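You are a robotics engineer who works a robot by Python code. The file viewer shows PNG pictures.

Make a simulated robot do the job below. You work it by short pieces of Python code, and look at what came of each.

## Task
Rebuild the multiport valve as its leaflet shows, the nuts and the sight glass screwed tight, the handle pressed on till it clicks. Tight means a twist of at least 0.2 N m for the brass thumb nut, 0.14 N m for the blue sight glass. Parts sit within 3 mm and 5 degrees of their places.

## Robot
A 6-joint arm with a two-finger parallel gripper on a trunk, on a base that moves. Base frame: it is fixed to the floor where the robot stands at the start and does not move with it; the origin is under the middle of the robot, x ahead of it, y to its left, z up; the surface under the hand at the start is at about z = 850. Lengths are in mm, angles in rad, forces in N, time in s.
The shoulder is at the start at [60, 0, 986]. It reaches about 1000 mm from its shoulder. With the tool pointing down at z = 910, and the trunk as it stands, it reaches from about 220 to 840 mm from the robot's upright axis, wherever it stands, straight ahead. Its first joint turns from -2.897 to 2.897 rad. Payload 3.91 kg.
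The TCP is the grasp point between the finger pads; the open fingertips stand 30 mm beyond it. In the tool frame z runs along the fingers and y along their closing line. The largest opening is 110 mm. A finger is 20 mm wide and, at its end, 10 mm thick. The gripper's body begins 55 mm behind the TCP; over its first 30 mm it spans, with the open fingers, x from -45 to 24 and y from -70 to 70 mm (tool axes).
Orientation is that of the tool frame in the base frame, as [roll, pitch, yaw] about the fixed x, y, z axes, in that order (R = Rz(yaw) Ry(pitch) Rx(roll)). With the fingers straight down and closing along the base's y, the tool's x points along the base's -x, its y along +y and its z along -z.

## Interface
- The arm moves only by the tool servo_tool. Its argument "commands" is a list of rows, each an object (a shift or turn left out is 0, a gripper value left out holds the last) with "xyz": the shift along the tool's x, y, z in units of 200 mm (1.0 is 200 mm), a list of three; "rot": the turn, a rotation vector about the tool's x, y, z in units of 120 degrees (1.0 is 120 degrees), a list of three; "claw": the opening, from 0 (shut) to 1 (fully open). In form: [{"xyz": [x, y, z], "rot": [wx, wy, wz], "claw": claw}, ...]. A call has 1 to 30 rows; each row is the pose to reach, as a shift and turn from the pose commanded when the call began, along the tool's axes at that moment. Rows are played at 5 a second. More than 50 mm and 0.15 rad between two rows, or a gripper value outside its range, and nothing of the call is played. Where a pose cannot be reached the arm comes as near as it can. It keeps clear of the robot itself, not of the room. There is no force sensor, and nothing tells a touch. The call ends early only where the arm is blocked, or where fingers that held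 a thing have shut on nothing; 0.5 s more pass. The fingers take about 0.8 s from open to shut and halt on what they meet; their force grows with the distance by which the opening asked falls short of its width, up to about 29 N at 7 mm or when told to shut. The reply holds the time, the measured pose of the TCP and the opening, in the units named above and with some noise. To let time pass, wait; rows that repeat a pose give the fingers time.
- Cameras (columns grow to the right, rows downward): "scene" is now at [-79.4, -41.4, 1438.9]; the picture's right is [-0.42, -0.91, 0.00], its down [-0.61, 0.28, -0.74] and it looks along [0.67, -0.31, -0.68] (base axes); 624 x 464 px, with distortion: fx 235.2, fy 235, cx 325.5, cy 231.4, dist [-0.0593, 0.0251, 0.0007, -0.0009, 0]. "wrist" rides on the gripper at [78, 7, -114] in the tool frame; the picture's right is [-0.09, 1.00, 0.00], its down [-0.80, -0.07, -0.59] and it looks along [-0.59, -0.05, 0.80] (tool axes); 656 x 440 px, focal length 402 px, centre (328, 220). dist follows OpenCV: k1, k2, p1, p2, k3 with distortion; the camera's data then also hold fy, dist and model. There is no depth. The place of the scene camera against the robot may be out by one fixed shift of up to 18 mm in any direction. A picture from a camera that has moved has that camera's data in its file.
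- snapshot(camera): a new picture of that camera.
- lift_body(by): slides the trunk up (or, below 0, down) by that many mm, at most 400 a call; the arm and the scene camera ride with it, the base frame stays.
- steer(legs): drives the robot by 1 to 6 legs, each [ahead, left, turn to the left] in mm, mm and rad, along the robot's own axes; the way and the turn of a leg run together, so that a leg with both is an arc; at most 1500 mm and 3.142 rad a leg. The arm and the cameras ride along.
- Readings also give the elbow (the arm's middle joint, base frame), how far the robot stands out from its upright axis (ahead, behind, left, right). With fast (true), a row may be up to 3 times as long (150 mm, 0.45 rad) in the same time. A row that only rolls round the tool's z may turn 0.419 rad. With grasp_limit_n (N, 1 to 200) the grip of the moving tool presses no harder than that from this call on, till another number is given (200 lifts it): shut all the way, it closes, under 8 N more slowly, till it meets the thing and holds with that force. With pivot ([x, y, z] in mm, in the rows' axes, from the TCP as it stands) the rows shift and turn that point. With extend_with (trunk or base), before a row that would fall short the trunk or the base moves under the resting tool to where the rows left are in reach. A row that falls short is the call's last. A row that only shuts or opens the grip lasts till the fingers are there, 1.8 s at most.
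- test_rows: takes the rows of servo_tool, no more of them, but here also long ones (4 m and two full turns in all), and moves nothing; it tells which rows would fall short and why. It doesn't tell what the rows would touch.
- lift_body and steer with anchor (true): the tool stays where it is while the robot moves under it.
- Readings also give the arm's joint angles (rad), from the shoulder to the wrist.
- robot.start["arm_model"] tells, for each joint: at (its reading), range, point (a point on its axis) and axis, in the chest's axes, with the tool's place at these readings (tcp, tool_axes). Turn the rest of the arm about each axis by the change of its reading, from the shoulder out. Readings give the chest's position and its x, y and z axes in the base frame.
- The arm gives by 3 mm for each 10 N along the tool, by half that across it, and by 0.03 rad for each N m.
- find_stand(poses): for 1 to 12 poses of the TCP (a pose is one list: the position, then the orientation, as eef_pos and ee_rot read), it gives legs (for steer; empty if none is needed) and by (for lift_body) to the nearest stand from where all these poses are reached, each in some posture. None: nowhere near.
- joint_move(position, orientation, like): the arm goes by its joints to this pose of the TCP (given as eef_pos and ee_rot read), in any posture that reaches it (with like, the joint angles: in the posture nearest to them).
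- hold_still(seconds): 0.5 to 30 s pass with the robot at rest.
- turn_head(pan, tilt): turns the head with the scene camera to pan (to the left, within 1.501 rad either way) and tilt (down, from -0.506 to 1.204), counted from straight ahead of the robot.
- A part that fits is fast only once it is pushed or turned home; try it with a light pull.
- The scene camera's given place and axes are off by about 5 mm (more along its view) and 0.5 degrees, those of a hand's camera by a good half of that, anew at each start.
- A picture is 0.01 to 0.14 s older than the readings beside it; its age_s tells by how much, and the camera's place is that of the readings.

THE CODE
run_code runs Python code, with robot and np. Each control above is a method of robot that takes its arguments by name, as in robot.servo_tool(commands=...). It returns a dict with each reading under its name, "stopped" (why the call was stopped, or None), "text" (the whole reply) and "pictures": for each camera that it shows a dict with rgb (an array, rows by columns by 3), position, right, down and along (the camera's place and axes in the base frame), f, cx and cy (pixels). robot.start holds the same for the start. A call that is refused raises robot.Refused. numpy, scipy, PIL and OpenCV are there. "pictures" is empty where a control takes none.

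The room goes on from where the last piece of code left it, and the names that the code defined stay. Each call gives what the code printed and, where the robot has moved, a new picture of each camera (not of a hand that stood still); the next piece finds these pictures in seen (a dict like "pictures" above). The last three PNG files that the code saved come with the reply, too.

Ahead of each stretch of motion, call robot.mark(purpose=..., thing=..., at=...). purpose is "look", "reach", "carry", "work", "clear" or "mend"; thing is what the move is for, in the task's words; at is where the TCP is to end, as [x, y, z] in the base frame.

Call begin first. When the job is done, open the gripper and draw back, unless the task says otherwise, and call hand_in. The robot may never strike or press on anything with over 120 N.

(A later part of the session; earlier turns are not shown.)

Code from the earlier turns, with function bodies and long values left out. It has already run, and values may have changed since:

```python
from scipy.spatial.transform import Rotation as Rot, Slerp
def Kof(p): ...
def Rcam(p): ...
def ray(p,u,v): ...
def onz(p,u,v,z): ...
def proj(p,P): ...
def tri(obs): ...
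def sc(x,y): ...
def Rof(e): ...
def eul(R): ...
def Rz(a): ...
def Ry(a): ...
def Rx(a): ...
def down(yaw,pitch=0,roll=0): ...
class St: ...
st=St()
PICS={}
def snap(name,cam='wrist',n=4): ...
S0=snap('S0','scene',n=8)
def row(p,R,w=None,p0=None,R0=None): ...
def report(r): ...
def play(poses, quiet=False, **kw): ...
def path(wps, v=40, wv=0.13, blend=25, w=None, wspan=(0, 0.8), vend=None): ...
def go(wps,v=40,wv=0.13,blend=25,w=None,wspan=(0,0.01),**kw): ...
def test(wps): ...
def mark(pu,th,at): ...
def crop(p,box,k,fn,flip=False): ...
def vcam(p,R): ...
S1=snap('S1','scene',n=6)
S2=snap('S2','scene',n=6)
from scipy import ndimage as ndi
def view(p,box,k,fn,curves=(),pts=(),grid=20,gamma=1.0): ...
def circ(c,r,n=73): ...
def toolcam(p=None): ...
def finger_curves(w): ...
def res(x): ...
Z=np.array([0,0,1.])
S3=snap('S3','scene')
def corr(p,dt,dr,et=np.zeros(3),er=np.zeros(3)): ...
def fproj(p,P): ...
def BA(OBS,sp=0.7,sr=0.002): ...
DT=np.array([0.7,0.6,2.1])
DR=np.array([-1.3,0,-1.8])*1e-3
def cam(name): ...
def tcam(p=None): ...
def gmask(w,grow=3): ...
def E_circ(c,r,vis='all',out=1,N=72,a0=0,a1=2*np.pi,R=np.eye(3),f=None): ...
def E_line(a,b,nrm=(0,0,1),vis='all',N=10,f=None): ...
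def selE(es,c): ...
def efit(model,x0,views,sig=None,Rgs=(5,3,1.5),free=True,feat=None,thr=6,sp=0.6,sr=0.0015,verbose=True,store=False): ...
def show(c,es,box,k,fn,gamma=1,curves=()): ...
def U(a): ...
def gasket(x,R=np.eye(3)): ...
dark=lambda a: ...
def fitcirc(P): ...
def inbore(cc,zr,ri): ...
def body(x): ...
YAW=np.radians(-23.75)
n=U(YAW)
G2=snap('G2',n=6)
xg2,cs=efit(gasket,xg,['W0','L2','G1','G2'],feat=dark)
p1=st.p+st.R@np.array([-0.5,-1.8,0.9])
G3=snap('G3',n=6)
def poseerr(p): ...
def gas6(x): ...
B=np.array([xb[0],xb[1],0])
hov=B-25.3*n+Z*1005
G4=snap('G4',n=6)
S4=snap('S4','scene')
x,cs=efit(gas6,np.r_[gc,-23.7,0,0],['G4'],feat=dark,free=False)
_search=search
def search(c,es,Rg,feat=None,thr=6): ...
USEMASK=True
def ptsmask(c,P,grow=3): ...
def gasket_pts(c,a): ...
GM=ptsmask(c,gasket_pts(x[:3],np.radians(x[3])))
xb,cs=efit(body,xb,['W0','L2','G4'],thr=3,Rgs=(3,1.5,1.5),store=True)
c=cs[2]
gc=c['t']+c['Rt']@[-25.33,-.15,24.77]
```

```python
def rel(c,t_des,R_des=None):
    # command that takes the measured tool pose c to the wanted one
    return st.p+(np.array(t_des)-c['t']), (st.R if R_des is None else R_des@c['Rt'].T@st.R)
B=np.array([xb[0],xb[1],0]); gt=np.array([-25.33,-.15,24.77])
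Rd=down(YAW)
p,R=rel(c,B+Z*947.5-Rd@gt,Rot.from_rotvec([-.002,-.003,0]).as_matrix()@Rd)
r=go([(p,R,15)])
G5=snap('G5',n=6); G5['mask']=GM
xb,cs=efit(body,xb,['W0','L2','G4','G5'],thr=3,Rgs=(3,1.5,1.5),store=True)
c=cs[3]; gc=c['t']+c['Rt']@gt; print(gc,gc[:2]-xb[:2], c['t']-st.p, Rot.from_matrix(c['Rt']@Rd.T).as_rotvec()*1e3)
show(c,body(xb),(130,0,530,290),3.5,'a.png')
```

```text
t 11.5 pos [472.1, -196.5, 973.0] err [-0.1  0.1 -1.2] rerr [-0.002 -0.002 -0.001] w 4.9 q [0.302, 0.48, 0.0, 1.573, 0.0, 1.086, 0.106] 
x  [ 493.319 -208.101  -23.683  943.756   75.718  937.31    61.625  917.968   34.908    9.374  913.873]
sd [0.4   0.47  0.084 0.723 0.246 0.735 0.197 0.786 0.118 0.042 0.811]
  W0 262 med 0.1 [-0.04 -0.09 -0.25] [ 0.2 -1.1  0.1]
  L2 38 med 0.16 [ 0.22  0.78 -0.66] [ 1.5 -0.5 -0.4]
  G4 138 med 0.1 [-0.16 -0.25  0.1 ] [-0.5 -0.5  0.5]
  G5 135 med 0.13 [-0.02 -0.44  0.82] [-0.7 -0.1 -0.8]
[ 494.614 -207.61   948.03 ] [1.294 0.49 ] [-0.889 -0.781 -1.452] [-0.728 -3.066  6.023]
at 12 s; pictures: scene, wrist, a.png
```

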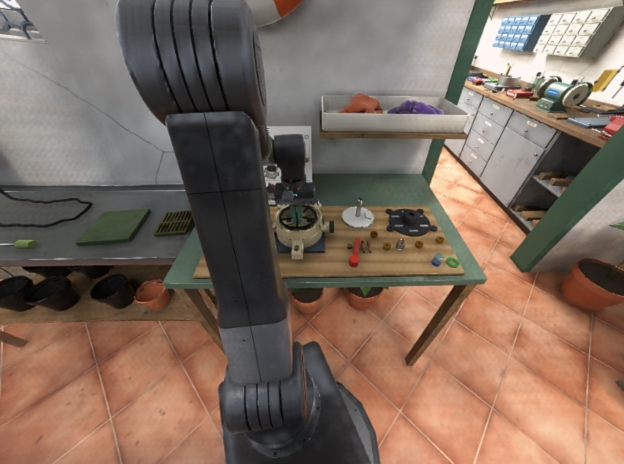

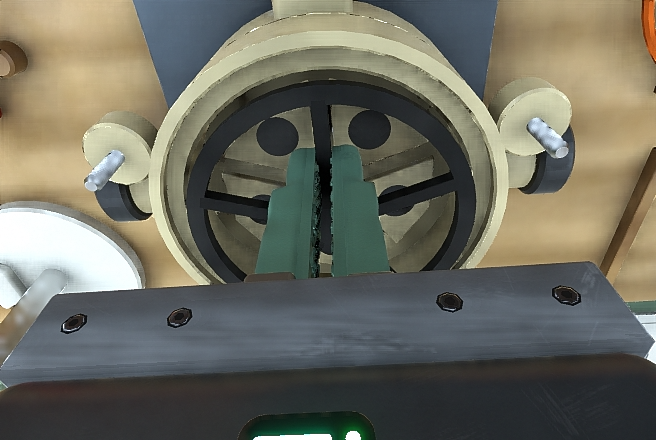

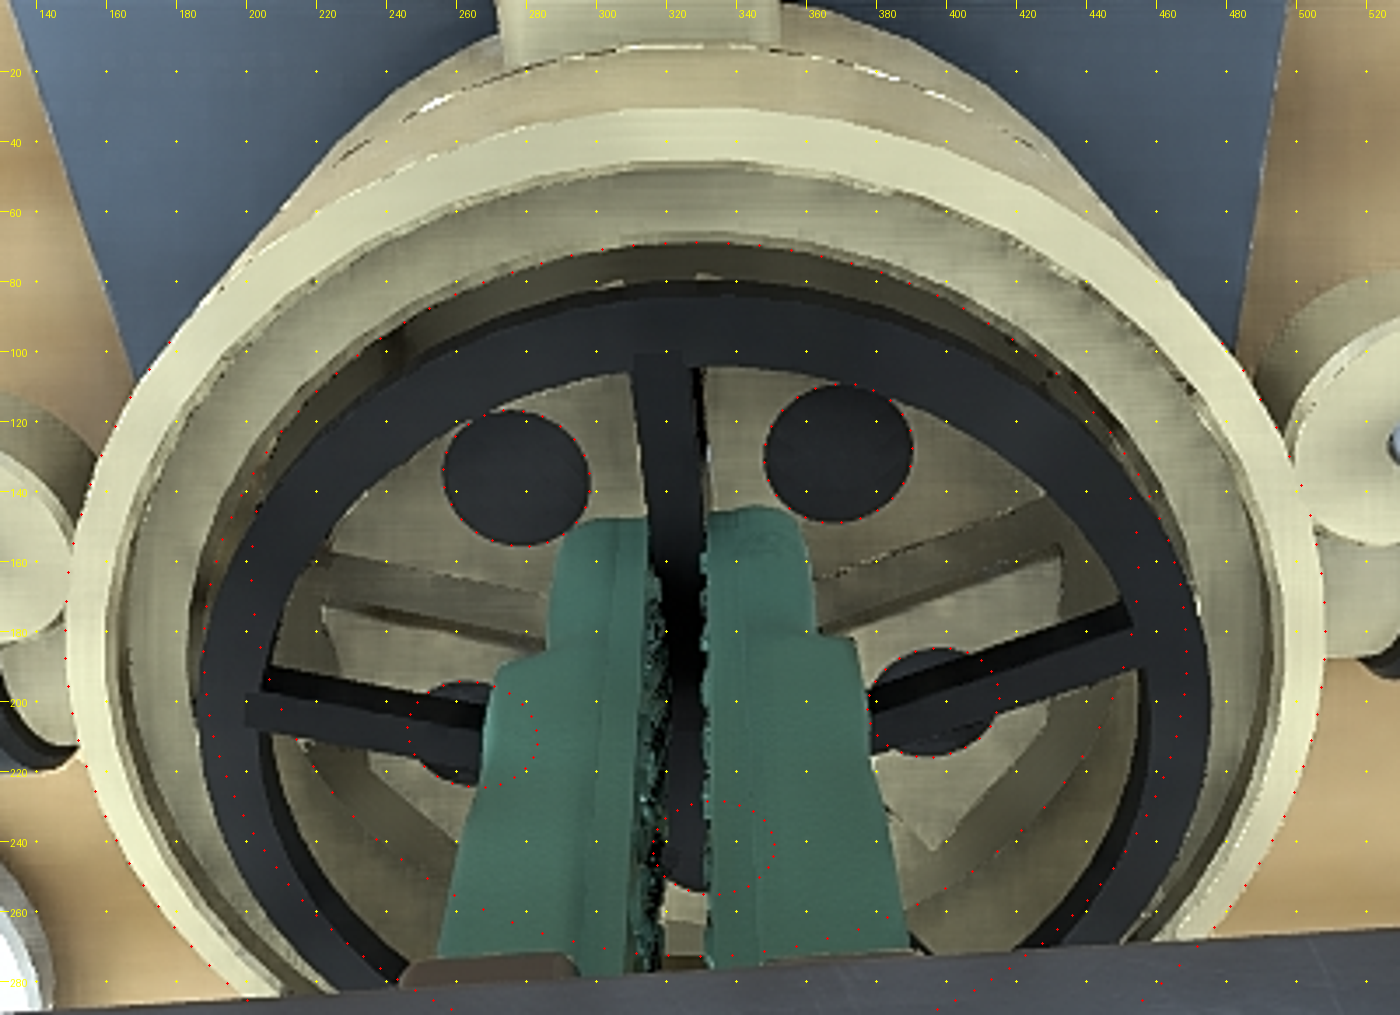

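```python
B=np.array([xb[0],xb[1],0]); YAW=np.radians(-23.7); n=U(YAW); l=U(YAW+np.pi/2); Rd=down(YAW)
R=Rz(-0.003)@st.R
d=B+Z*945.5-gc
r=go([(st.p+d,R,5),(st.p+d-Z*12,R,6)],blend=2)
G6=snap('G6',n=6); G6['mask']=GM
xb,cs=efit(body,xb,['W0','L2','G4','G5','G6'],thr=3,Rgs=(3,1.5,1.5),store=True)
c=cs[-1]; gc=c['t']+c['Rt']@gt; print(gc,gc[:2]-xb[:2], c['t']-st.p, Rot.from_matrix(c['Rt']@Rd.T).as_rotvec()*1e3)
show(c,body(xb)+gas6(np.r_[gc,-23.7,0,0]),(130,0,530,290),3.5,'a.png',.8)
```

```text
t 13.0 pos [468.4, -196.9, 959.1] err [-2.5  0.2 -0.5] rerr [ 0.001 -0.001  0.002] w 4.9 q [0.305, 0.496, 0.0, 1.597, 0.0, 1.047, 0.103] 
x  [ 493.109 -207.846  -23.66   944.131   75.629  937.697   61.557  918.374   34.872    9.369  914.257]
sd [0.366 0.395 0.071 0.611 0.226 0.621 0.182 0.67  0.108 0.037 0.697]
  W0 262 med 0.11 [-0.1  -0.07 -0.23] [ 0.2 -1.   0.2]
  L2 38 med 0.16 [ 0.06  0.76 -0.68] [ 1.4 -0.4 -0.5]
  G4 138 med 0.1 [-0.26 -0.06  0.27] [-0.5 -0.5  0.7]
  G5 135 med 0.12 [-0.12 -0.25  1.02] [-0.7 -0.1 -0.7]
  G6 111 med 0.09 [ 0.42 -0.39 -0.38] [-0.4 -0.3 -0.4]
[ 491.854 -207.845  934.427] [-1.255  0.001] [-2.326 -0.525 -0.498] [-1.274 -1.665  5.731]
at 13 s; pictures: scene, wrist, a.png
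```

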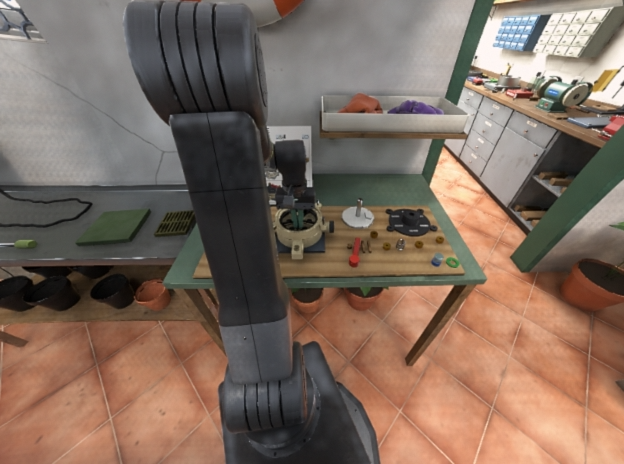

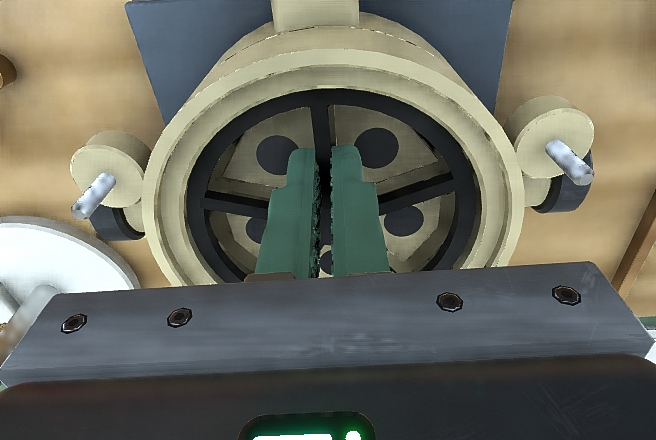

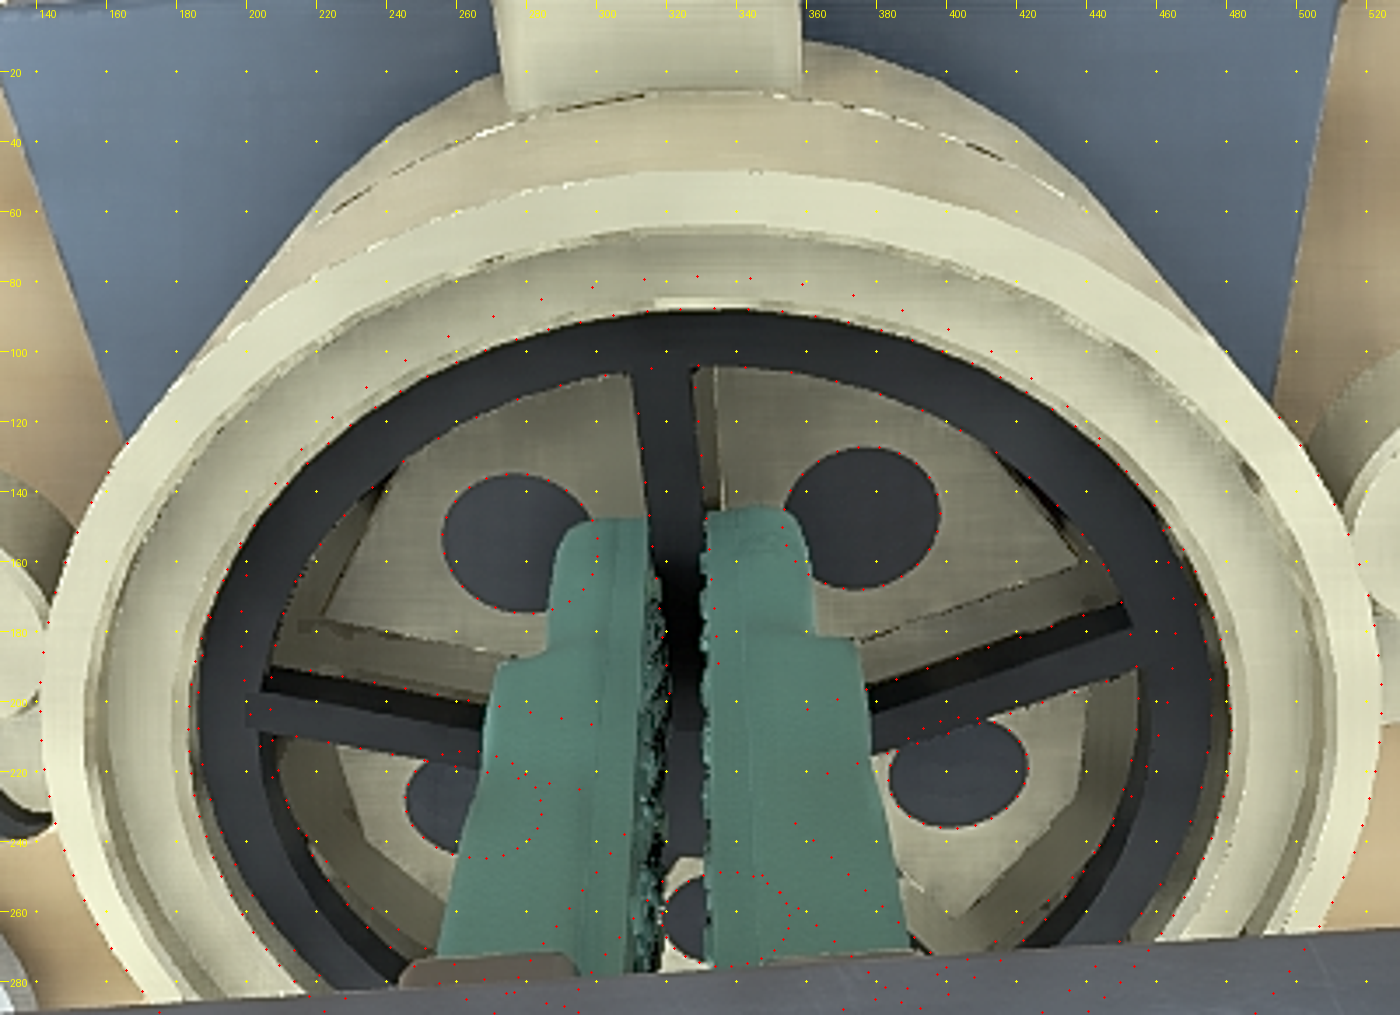

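```python
r=go([(st.p+np.array([0.7,0,923.6-gc[2]]),Rz(-0.003)@st.R,6)])
G7=snap('G7',n=4); G7['mask']=GM
_,cs=efit(body,xb,['G7'],sig=[.01]*11,thr=3,Rgs=(3,1.5,1.5),store=True)
c=cs[-1]; gc=c['t']+c['Rt']@gt; print(gc,gc[:2]-xb[:2], c['t']-st.p)
if np.linalg.norm(gc[:2]-xb[:2])<1.5:
    mark('clear','spider gasket',st.p+Z*70)
    r=play([(st.p,st.R,15)])
    G8=snap('G8',n=4)
    show(cam('G8'),gas6(np.r_[xb[:2],920.3,-23.7,0,0]),(130,0,530,290),3.5,'a.png',.8)
```

```text
t 13.8 pos [471.0, -198.9, 950.1] err [-0.6 -1.8  1.3] rerr [-0.001  0.001 -0.003] w 4.9 q [0.305, 0.513, 0.0, 1.6, 0.0, 1.026, 0.112] 
x  [ 493.109 -207.846  -23.66   944.131   75.628  937.697   61.558  918.374   34.872    9.37   914.257]
sd [0.01 0.01 0.01 0.01 0.01 0.01 0.01 0.01 0.01 0.01 0.01]
  G7 113 med 0.1 [ 0.45 -0.22 -0.25] [ 0.  -0.7 -0.1]
[ 493.206 -208.789  925.797] [ 0.098 -0.943] [-1.548 -1.275  1.736]
t 14.6 pos [471.1, -198.7, 950.1] err [-0.5 -1.6  1.3] rerr [-0.001  0.002 -0.001] w 15.1 q [0.305, 0.513, 0.0, 1.6, 0.0, 1.028, 0.112]
at 15 s; pictures: scene, wrist, a.png
```

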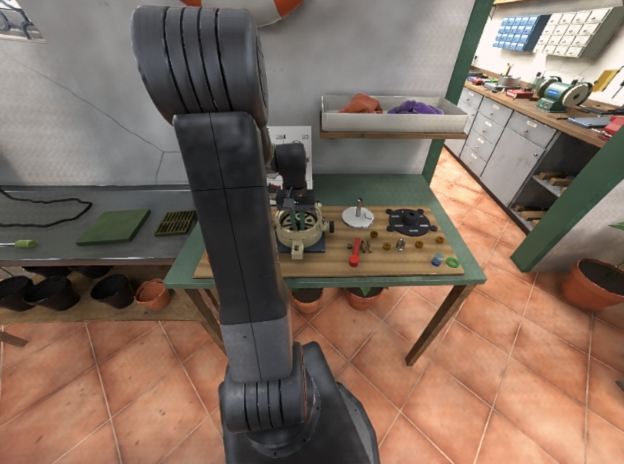

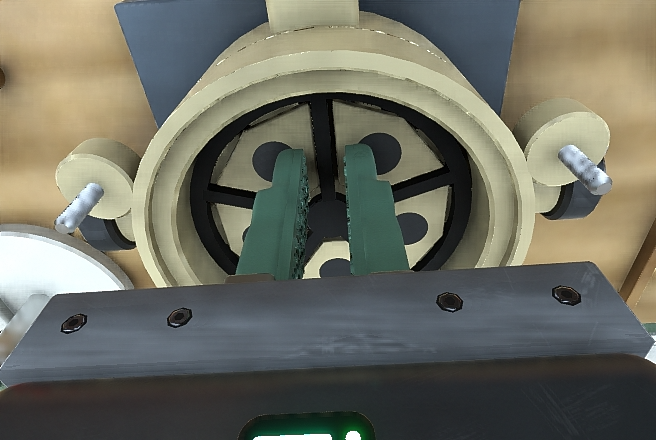

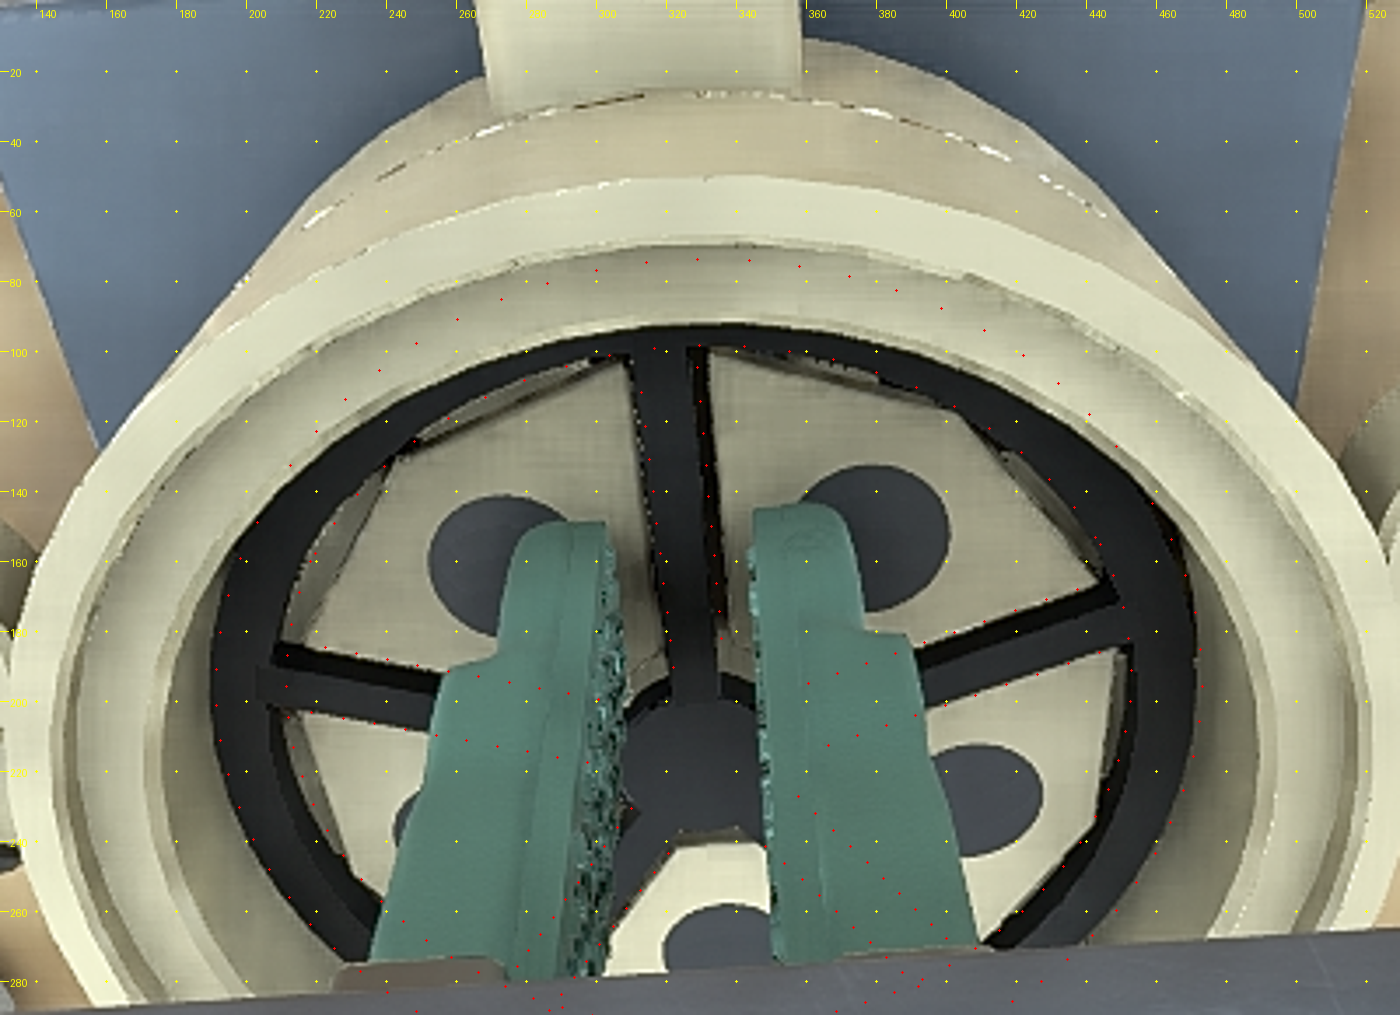

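```python
_,cs=efit(body,xb,['G8'],sig=[.01]*11,thr=3,Rgs=(3,1.5,1.5),store=True,verbose=False)
def gastop(x):
    es=[e for e in gas6(x) if e['vis']=='back']
    for e in es: e['f']=inbore(xb,xb[5],xb[6])
    return es
x,cs=efit(gastop,np.r_[xb[:2],920.3,-23.7,0,0],['G8'],free=False,feat=dark,Rgs=(3,2,1.5))
view(cam('G4'),(0,170,190,350),6,'a.png',grid=10,gamma=2)
view(cam('G5'),(0,185,190,350),6,'b.png',grid=10,gamma=2)
SS=dict(S4); SS['rgb']=np.mean([p['rgb'] for p in (S0,S1,S2,S3,S4)],0).astype(np.uint8)
view(SS,(335,190,470,275),11,'c.png',grid=10)
for p in (S0,S1,S2,S3,S4): print(p['position'],p['along'])
```

```text
x  [ 493.03  -208.753  920.424  -23.47     0.412    0.087]
sd [0.127 0.126 0.187 0.217 0.273 0.395]
  G8 39 med 0.14 [0. 0. 0.] [0. 0. 0.]
[ -79.4  -41.4 1438.9] [ 0.669 -0.308 -0.676]
[ -79.2  -41.4 1438.9] [ 0.669 -0.308 -0.677]
[ -78.5  -41.6 1438.9] [ 0.668 -0.308 -0.677]
[ -77.9  -41.3 1439. ] [ 0.668 -0.308 -0.677]
[ -78.8  -42.1 1438.9] [ 0.669 -0.308 -0.677]
at 15 s; pictures: a.png, b.png, c.png
```

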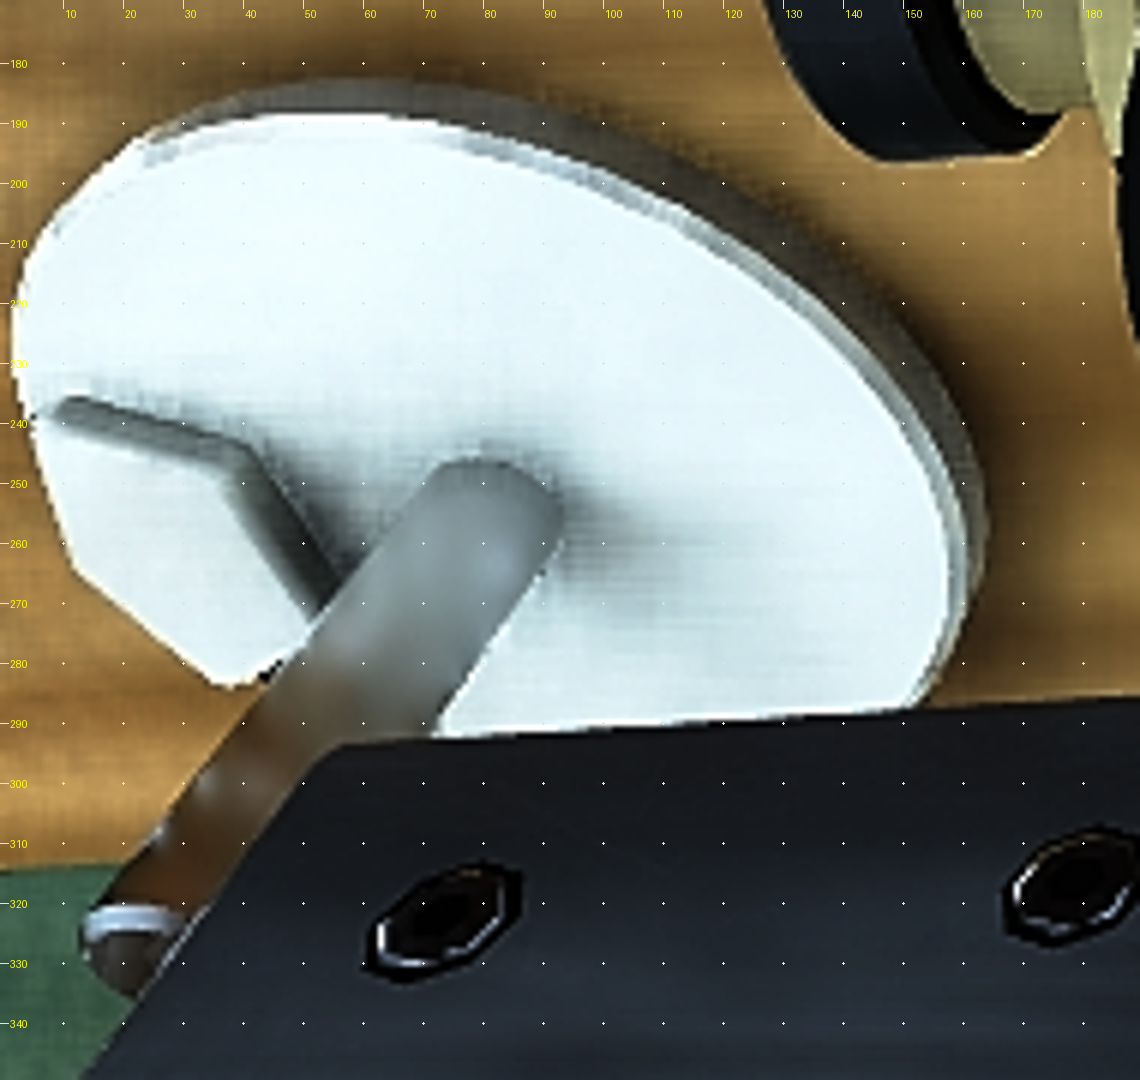

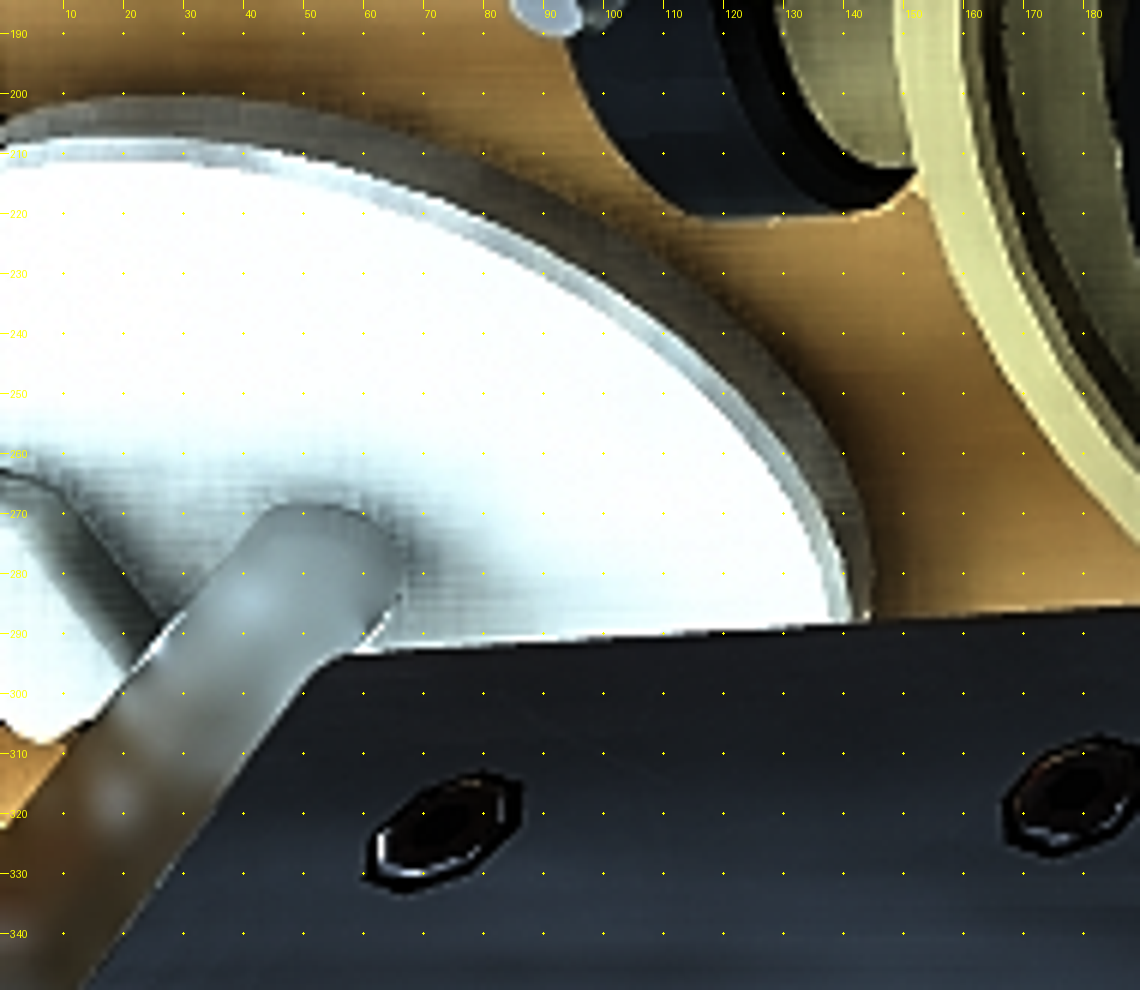

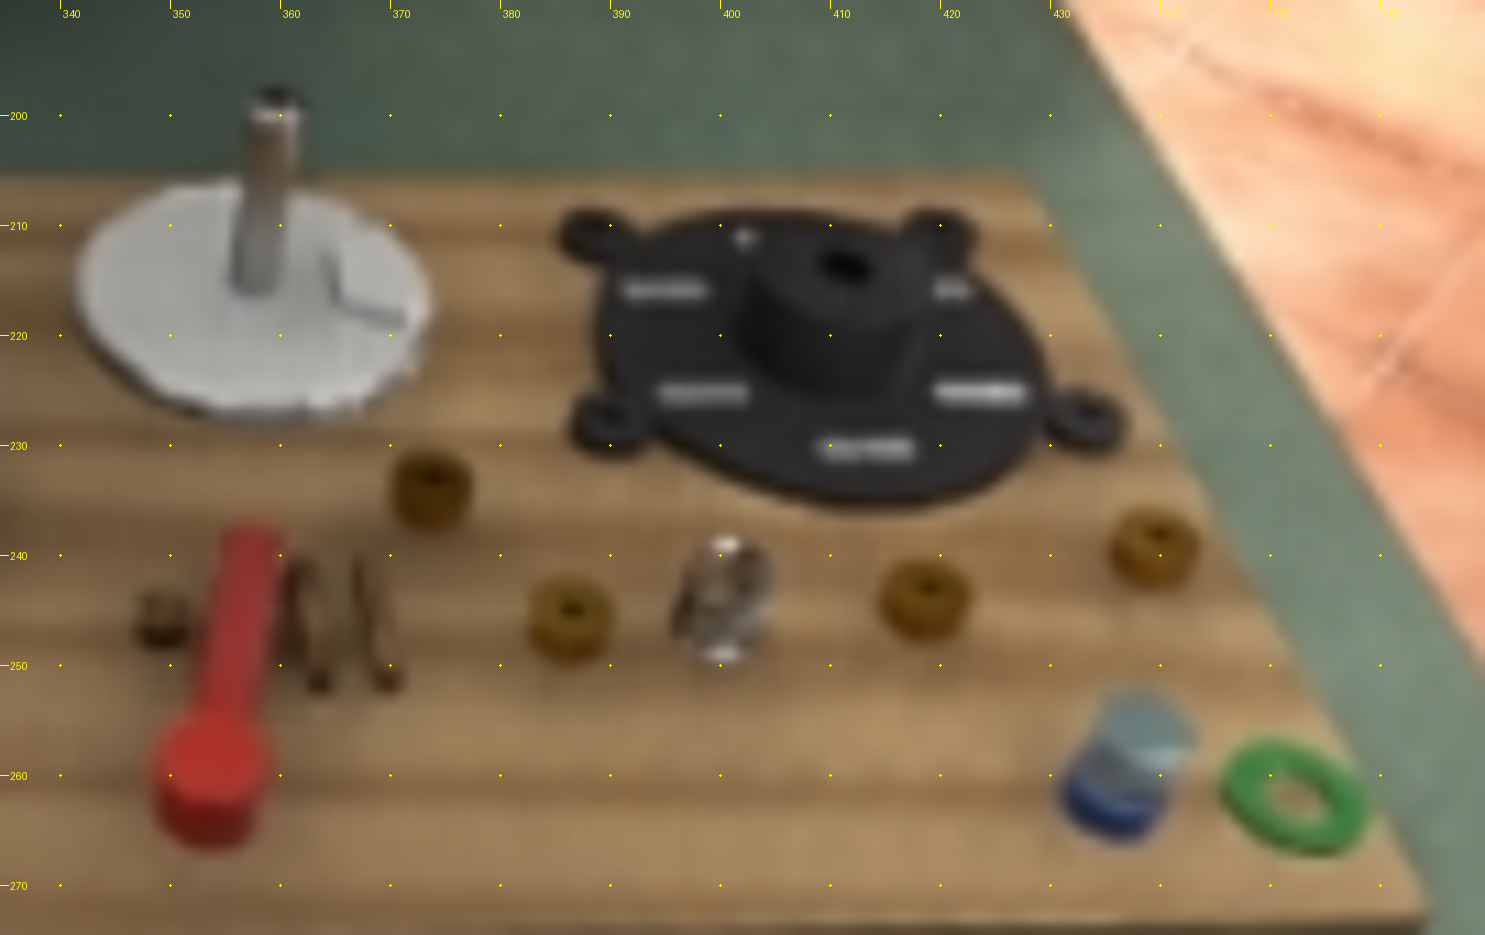

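```python
c4=cam('G4')
for z in (868,871,874): print(z,fitcirc([onz(c4,u,v,z) for u,v in [(1.5,225),(10,204),(55,188.5),(100,197.5),(140,227),(160.5,265),(152,286)]]))
print(fitcirc([onz(c4,u,v,861.5) for u,v in [(30,189),(62,182.3),(100,189.5),(140,216),(164,258)]]))
def rotor0(x):
    c=np.array([x[0],x[1],0]); return [E_circ(c+Z*x[2],x[3],'front2',N=120)]
cc,rr,_=fitcirc([onz(c4,u,v,871) for u,v in [(1.5,225),(10,204),(55,188.5),(100,197.5),(140,227),(160.5,265),(152,286)]])
xr,cs=efit(rotor0,[*cc,871,rr],['G4','G5','G6','G8'],free=False)
def onaxis(c,u,v,xy):
    d=ray(c,u,v);o=c['position']; t=((np.array(xy)-o[:2])@d[:2])/(d[:2]@d[:2]); return o+t*d
print(onaxis(c4,23,330,xr[:2]))
```

```text
868 (array([ 490.74, -436.67]), np.float64(60.08), np.float64(1.58))
871 (array([ 489.61, -433.29]), np.float64(59.35), np.float64(1.56))
874 (array([ 488.48, -429.91]), np.float64(58.62), np.float64(1.54))
(array([ 490.27, -434.89]), np.float64(59.95), np.float64(1.22))
x  [ 490.448 -433.704  870.114   59.871]
sd [0.364 1.001 0.648 0.452]
  G4 39 med 0.11 [0. 0. 0.] [0. 0. 0.]
  G5 35 med 0.12 [0. 0. 0.] [0. 0. 0.]
  G6 28 med 0.1 [0. 0. 0.] [0. 0. 0.]
  G8 24 med 0.08 [0. 0. 0.] [0. 0. 0.]
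[ 488.618 -434.305  948.35 ]
at 15 s; pictures: none, as the robot has not moved
```

```python
st.p=st.p+np.array([-1.6,-.6,-.5])
RO=np.array([xr[0],xr[1],0])
mark('reach','rotor',RO+Z*945)
r=go([(st.p+Z*85,Rd,30),(RO+Z*1030,Rd)],w=80,wspan=(.3,.7),blend=30)
R1=snap('R1',n=6); S5=snap('S5','scene'); print(poseerr(R1))
view(cam('R1'),(210,0,460,260),4.5,'a.png',[circ(RO+Z*870.1,59.9),circ(RO+Z*948,8)],gamma=1.8)
```

```text
t 17.2 pos [492.7, -431.8, 1028.3] err [ 2.3  1.9 -1.7] rerr [-0.     0.003  0.005] w 80.3 q [0.677, 0.747, 0.0, 0.965, -0.002, 1.429, -0.265] 
(array([ 1.89,  1.49, -1.07]), array([-0.2,  1.1,  4. ]))
at 17 s; pictures: scene, wrist, a.png
```

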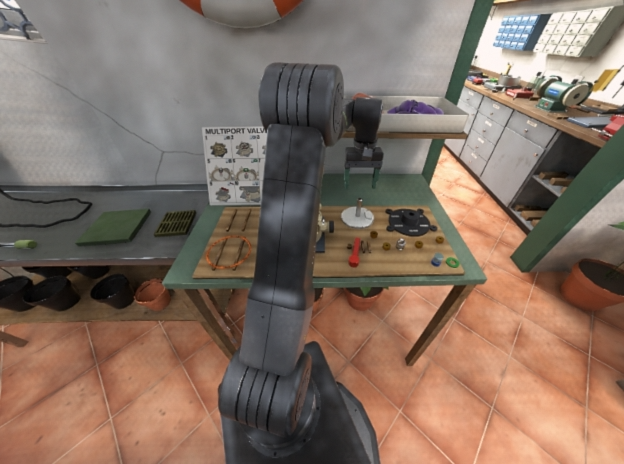

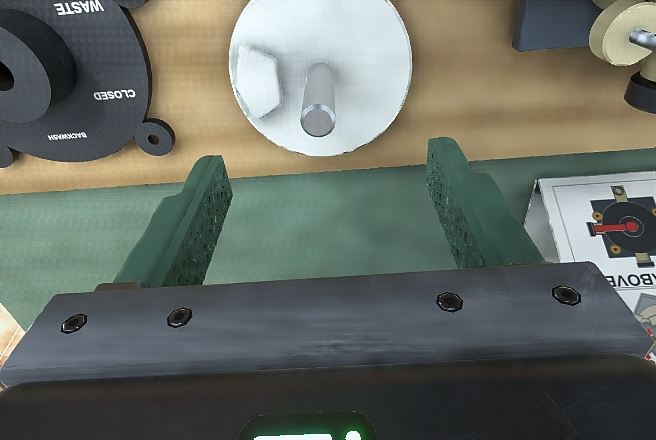

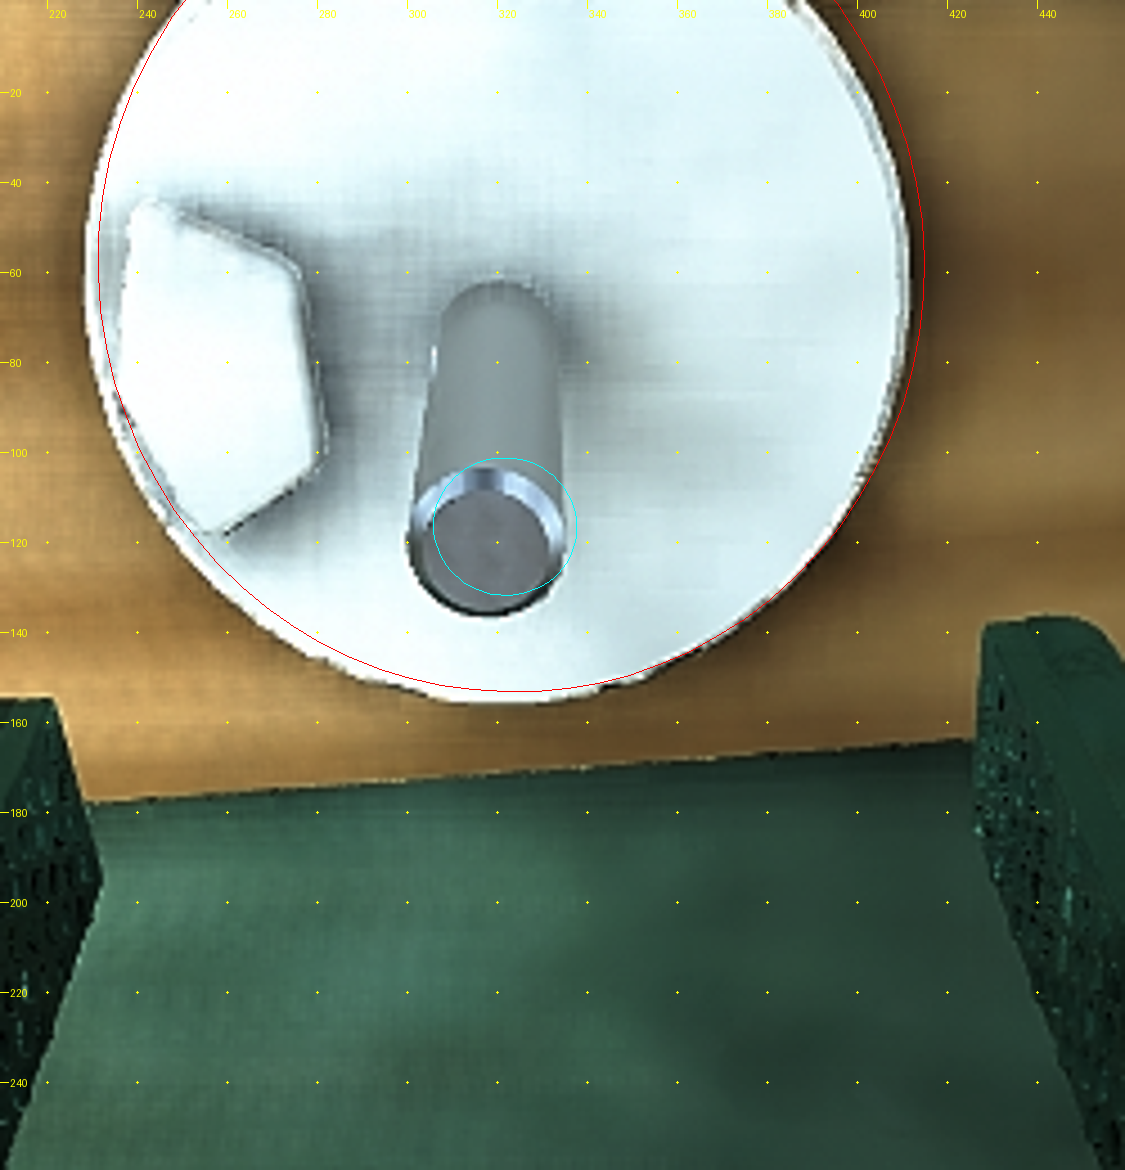

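```python
def E_cyl(c0,c1,r,cpos,N=10,f=None):
    c0=np.array(c0,float);c1=np.array(c1,float); ax=(c1-c0)/np.linalg.norm(c1-c0); d=cpos-c0; d=d-ax*(d@ax); D=np.linalg.norm(d); d/=D; e=np.cross(ax,d); k=r/D
    return [E_line(c0+r*(k*d+sg*np.sqrt(1-k*k)*e),c1+r*(k*d+sg*np.sqrt(1-k*k)*e),N=N,f=(lambda P,c,cp=cpos:np.full(len(P),np.linalg.norm(c['position']-cp)<4))) for sg in(-1,1)]
def only(v): 
    cp=cam(v)['position']; return lambda P,c:np.full(len(P),np.linalg.norm(c['position']-cp)<4)
cR1=cam('R1')['position']
def rotor1(x):
    c=np.array([x[0],x[1],0]); a=np.radians(x[6]); u=U(a-np.pi/2); v=U(a)
    return [E_circ(c+Z*x[2],x[3],'front2',N=120),E_circ(c+Z*x[2],x[3],'all',N=120,f=only('R1')),E_circ(c+Z*x[4],x[5],'all',N=36,f=only('R1'))]+E_cyl(c+Z*885,c+Z*945,x[5],cR1)
xr,cs=efit(rotor1,[491,-436,870,60,949,9,-23.7],['G4','G5','G6','G8','R1'],free=['R1'],store=True)
c=cs[-1]
P=[onz(c,u,v,881) for u,v in [(274,58.5),(280,101.5),(239.5,43),(256,119.5),(235.5,86)]]
print(np.degrees(np.arctan2(*(P[1]-P[0])[1::-1])),np.degrees(np.arctan2(*(P[3]-P[2])[1::-1])),np.degrees(np.arctan2(*((P[3]+P[2])/2-xr[:3])[1::-1]))+90,np.degrees(np.arctan2(*(P[4]-xr[:3])[1::-1]))+90)
show(c,rotor1(xr),(210,0,460,180),5,'a.png',1.8); print(c['t']-st.p)
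view(c,(0,0,200,180),6,'b.png',gamma=.6)
```

```text
x  [ 491.161 -435.759  868.647   60.431  947.18     8.917  -23.7  ]
sd [ 0.22   0.556  0.437  0.166  0.596  0.057 50.   ]
  G4 39 med 0.19 [0. 0. 0.] [-0. -0. -0.]
  G5 35 med 0.12 [-0. -0. -0.] [ 0. -0. -0.]
  G6 28 med 0.15 [ 0. -0.  0.] [ 0. -0.  0.]
  G8 24 med 0.11 [-0. -0.  0.] [-0. -0. -0.]
  R1 142 med 0.12 [-0.22  0.99  0.06] [-0.4  0.8 -0. ]
-24.693182453170447 -22.79089034659385 -25.635921519062308 -24.315607336694242
[ 1.67   2.479 -1.011]
at 17 s; pictures: a.png, b.png
```

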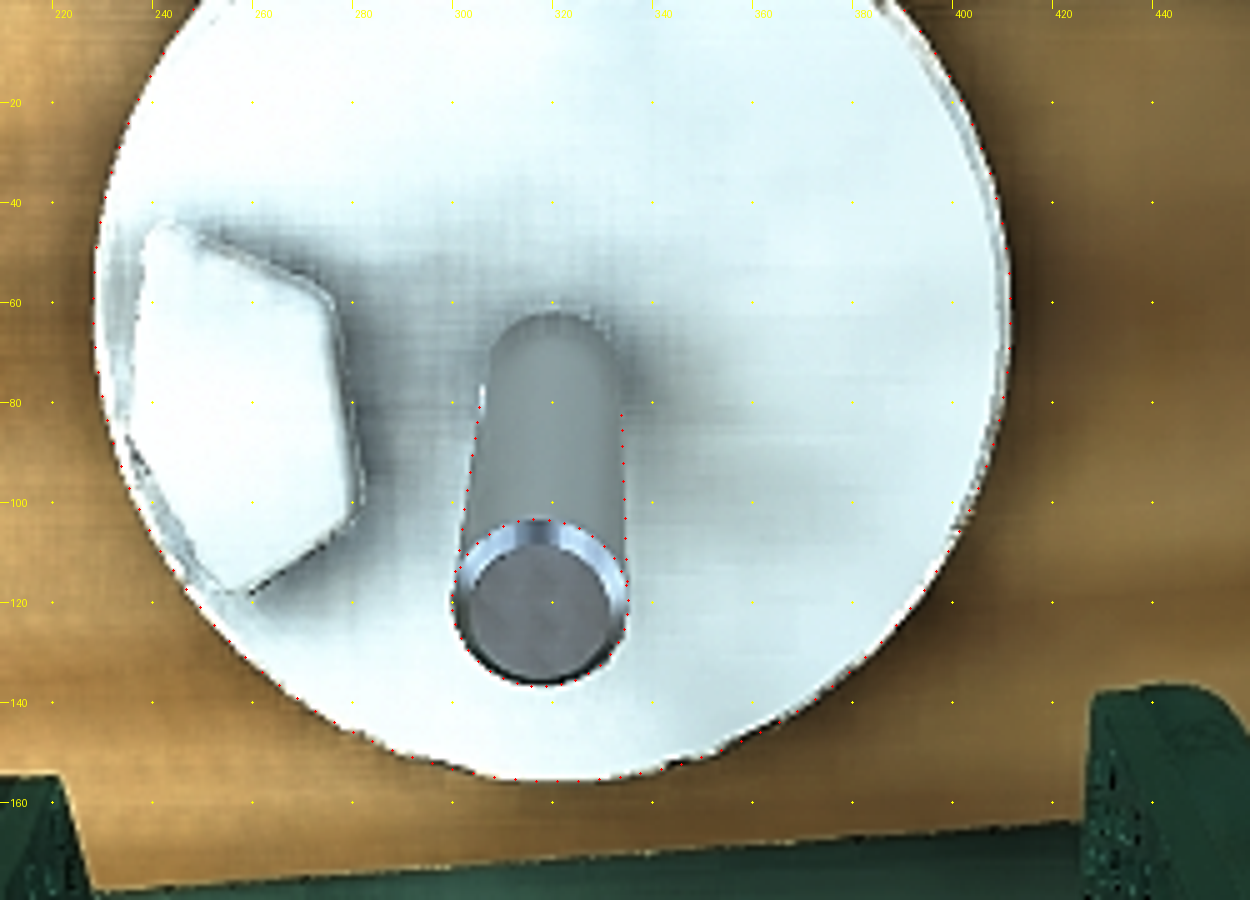

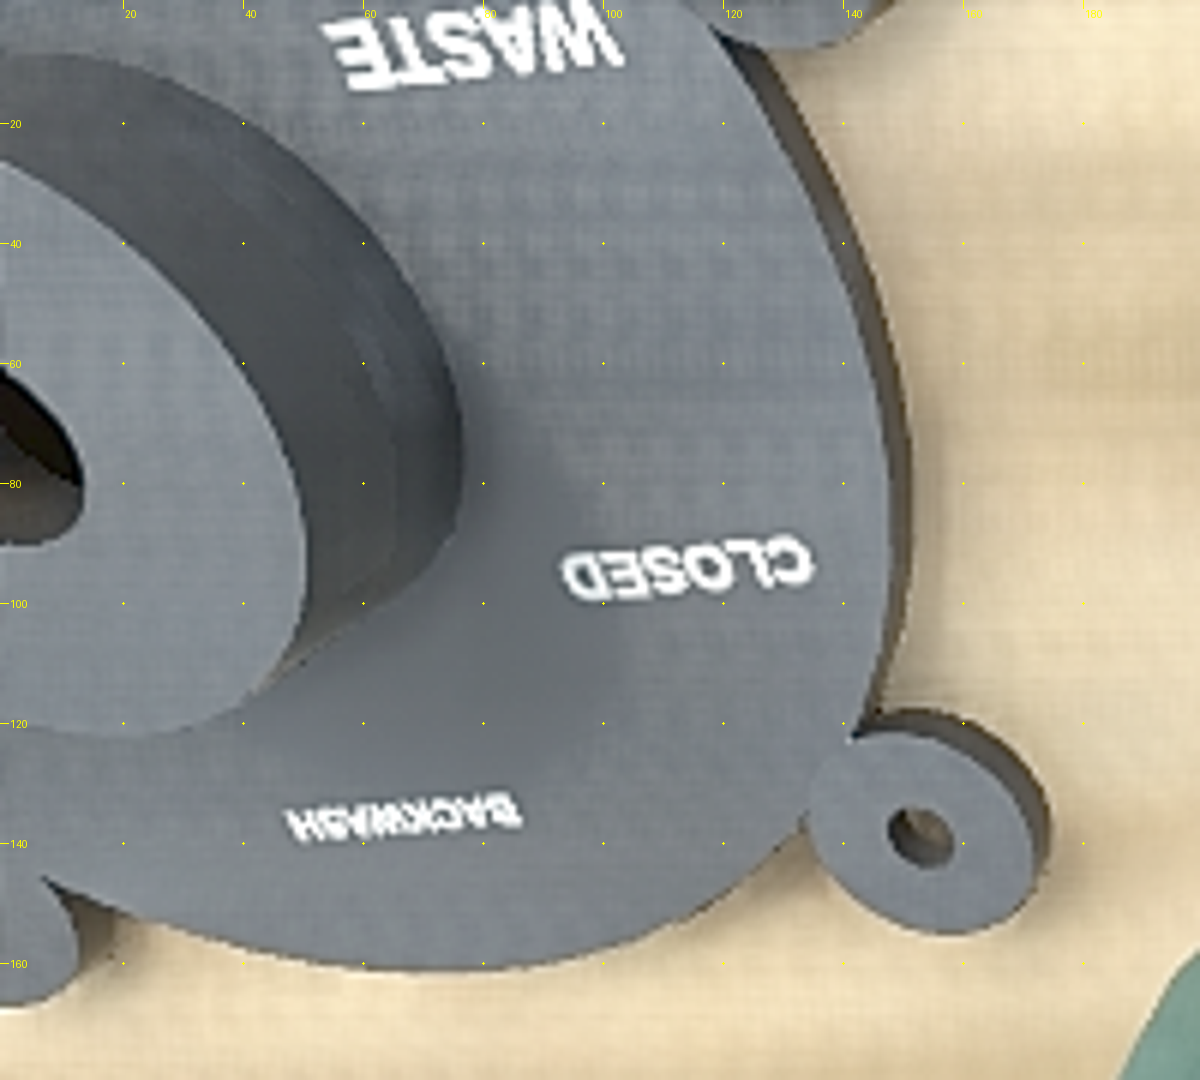

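```python
RO=np.array([xr[0],xr[1],0])
r=go([(RO+Z*944-np.array([1,1.2,0]),Rd,25)],w=34)
R2=snap('R2',n=4); print(poseerr(R2))
def rotor2(x,cp):
    R=Rot.from_rotvec([x[3],x[4],0],degrees=True).as_matrix(); c=x[:3]; ax=R@Z
    return [E_circ(c,xr[3],'all',N=120,R=R)]+E_cyl(c+ax*6,c+ax*75,xr[5],cp,N=20)
c=cam('R2'); x,cs=efit(lambda x:rotor2(x,c['position']),[*xr[:3],0,0],['R2'],free=False)
print('disc in tool',c['Rt'].T@(x[:3]-c['t']))
show(c,rotor2(x,c['position']),(180,20,480,290),4,'a.png',1.5)
```

```text
t 18.6 pos [490.4, -436.3, 944.6] err [0.2 0.7 0.6] rerr [-0.    -0.002  0.   ] w 34.5 q [0.686, 0.827, 0.0, 1.07, 0.0, 1.243, -0.274] 
(array([ 1.13,  0.85, -0.83]), array([3.4, 0.1, 2.4]))
x  [ 492.082 -435.062  867.823    0.331    0.188]
sd [0.063 0.044 0.16  0.141 0.259]
  R2 105 med 0.13 [0. 0. 0.] [0. 0. 0.]
disc in tool [-0.408  1.05  75.351]
at 19 s; pictures: scene, wrist, a.png
```

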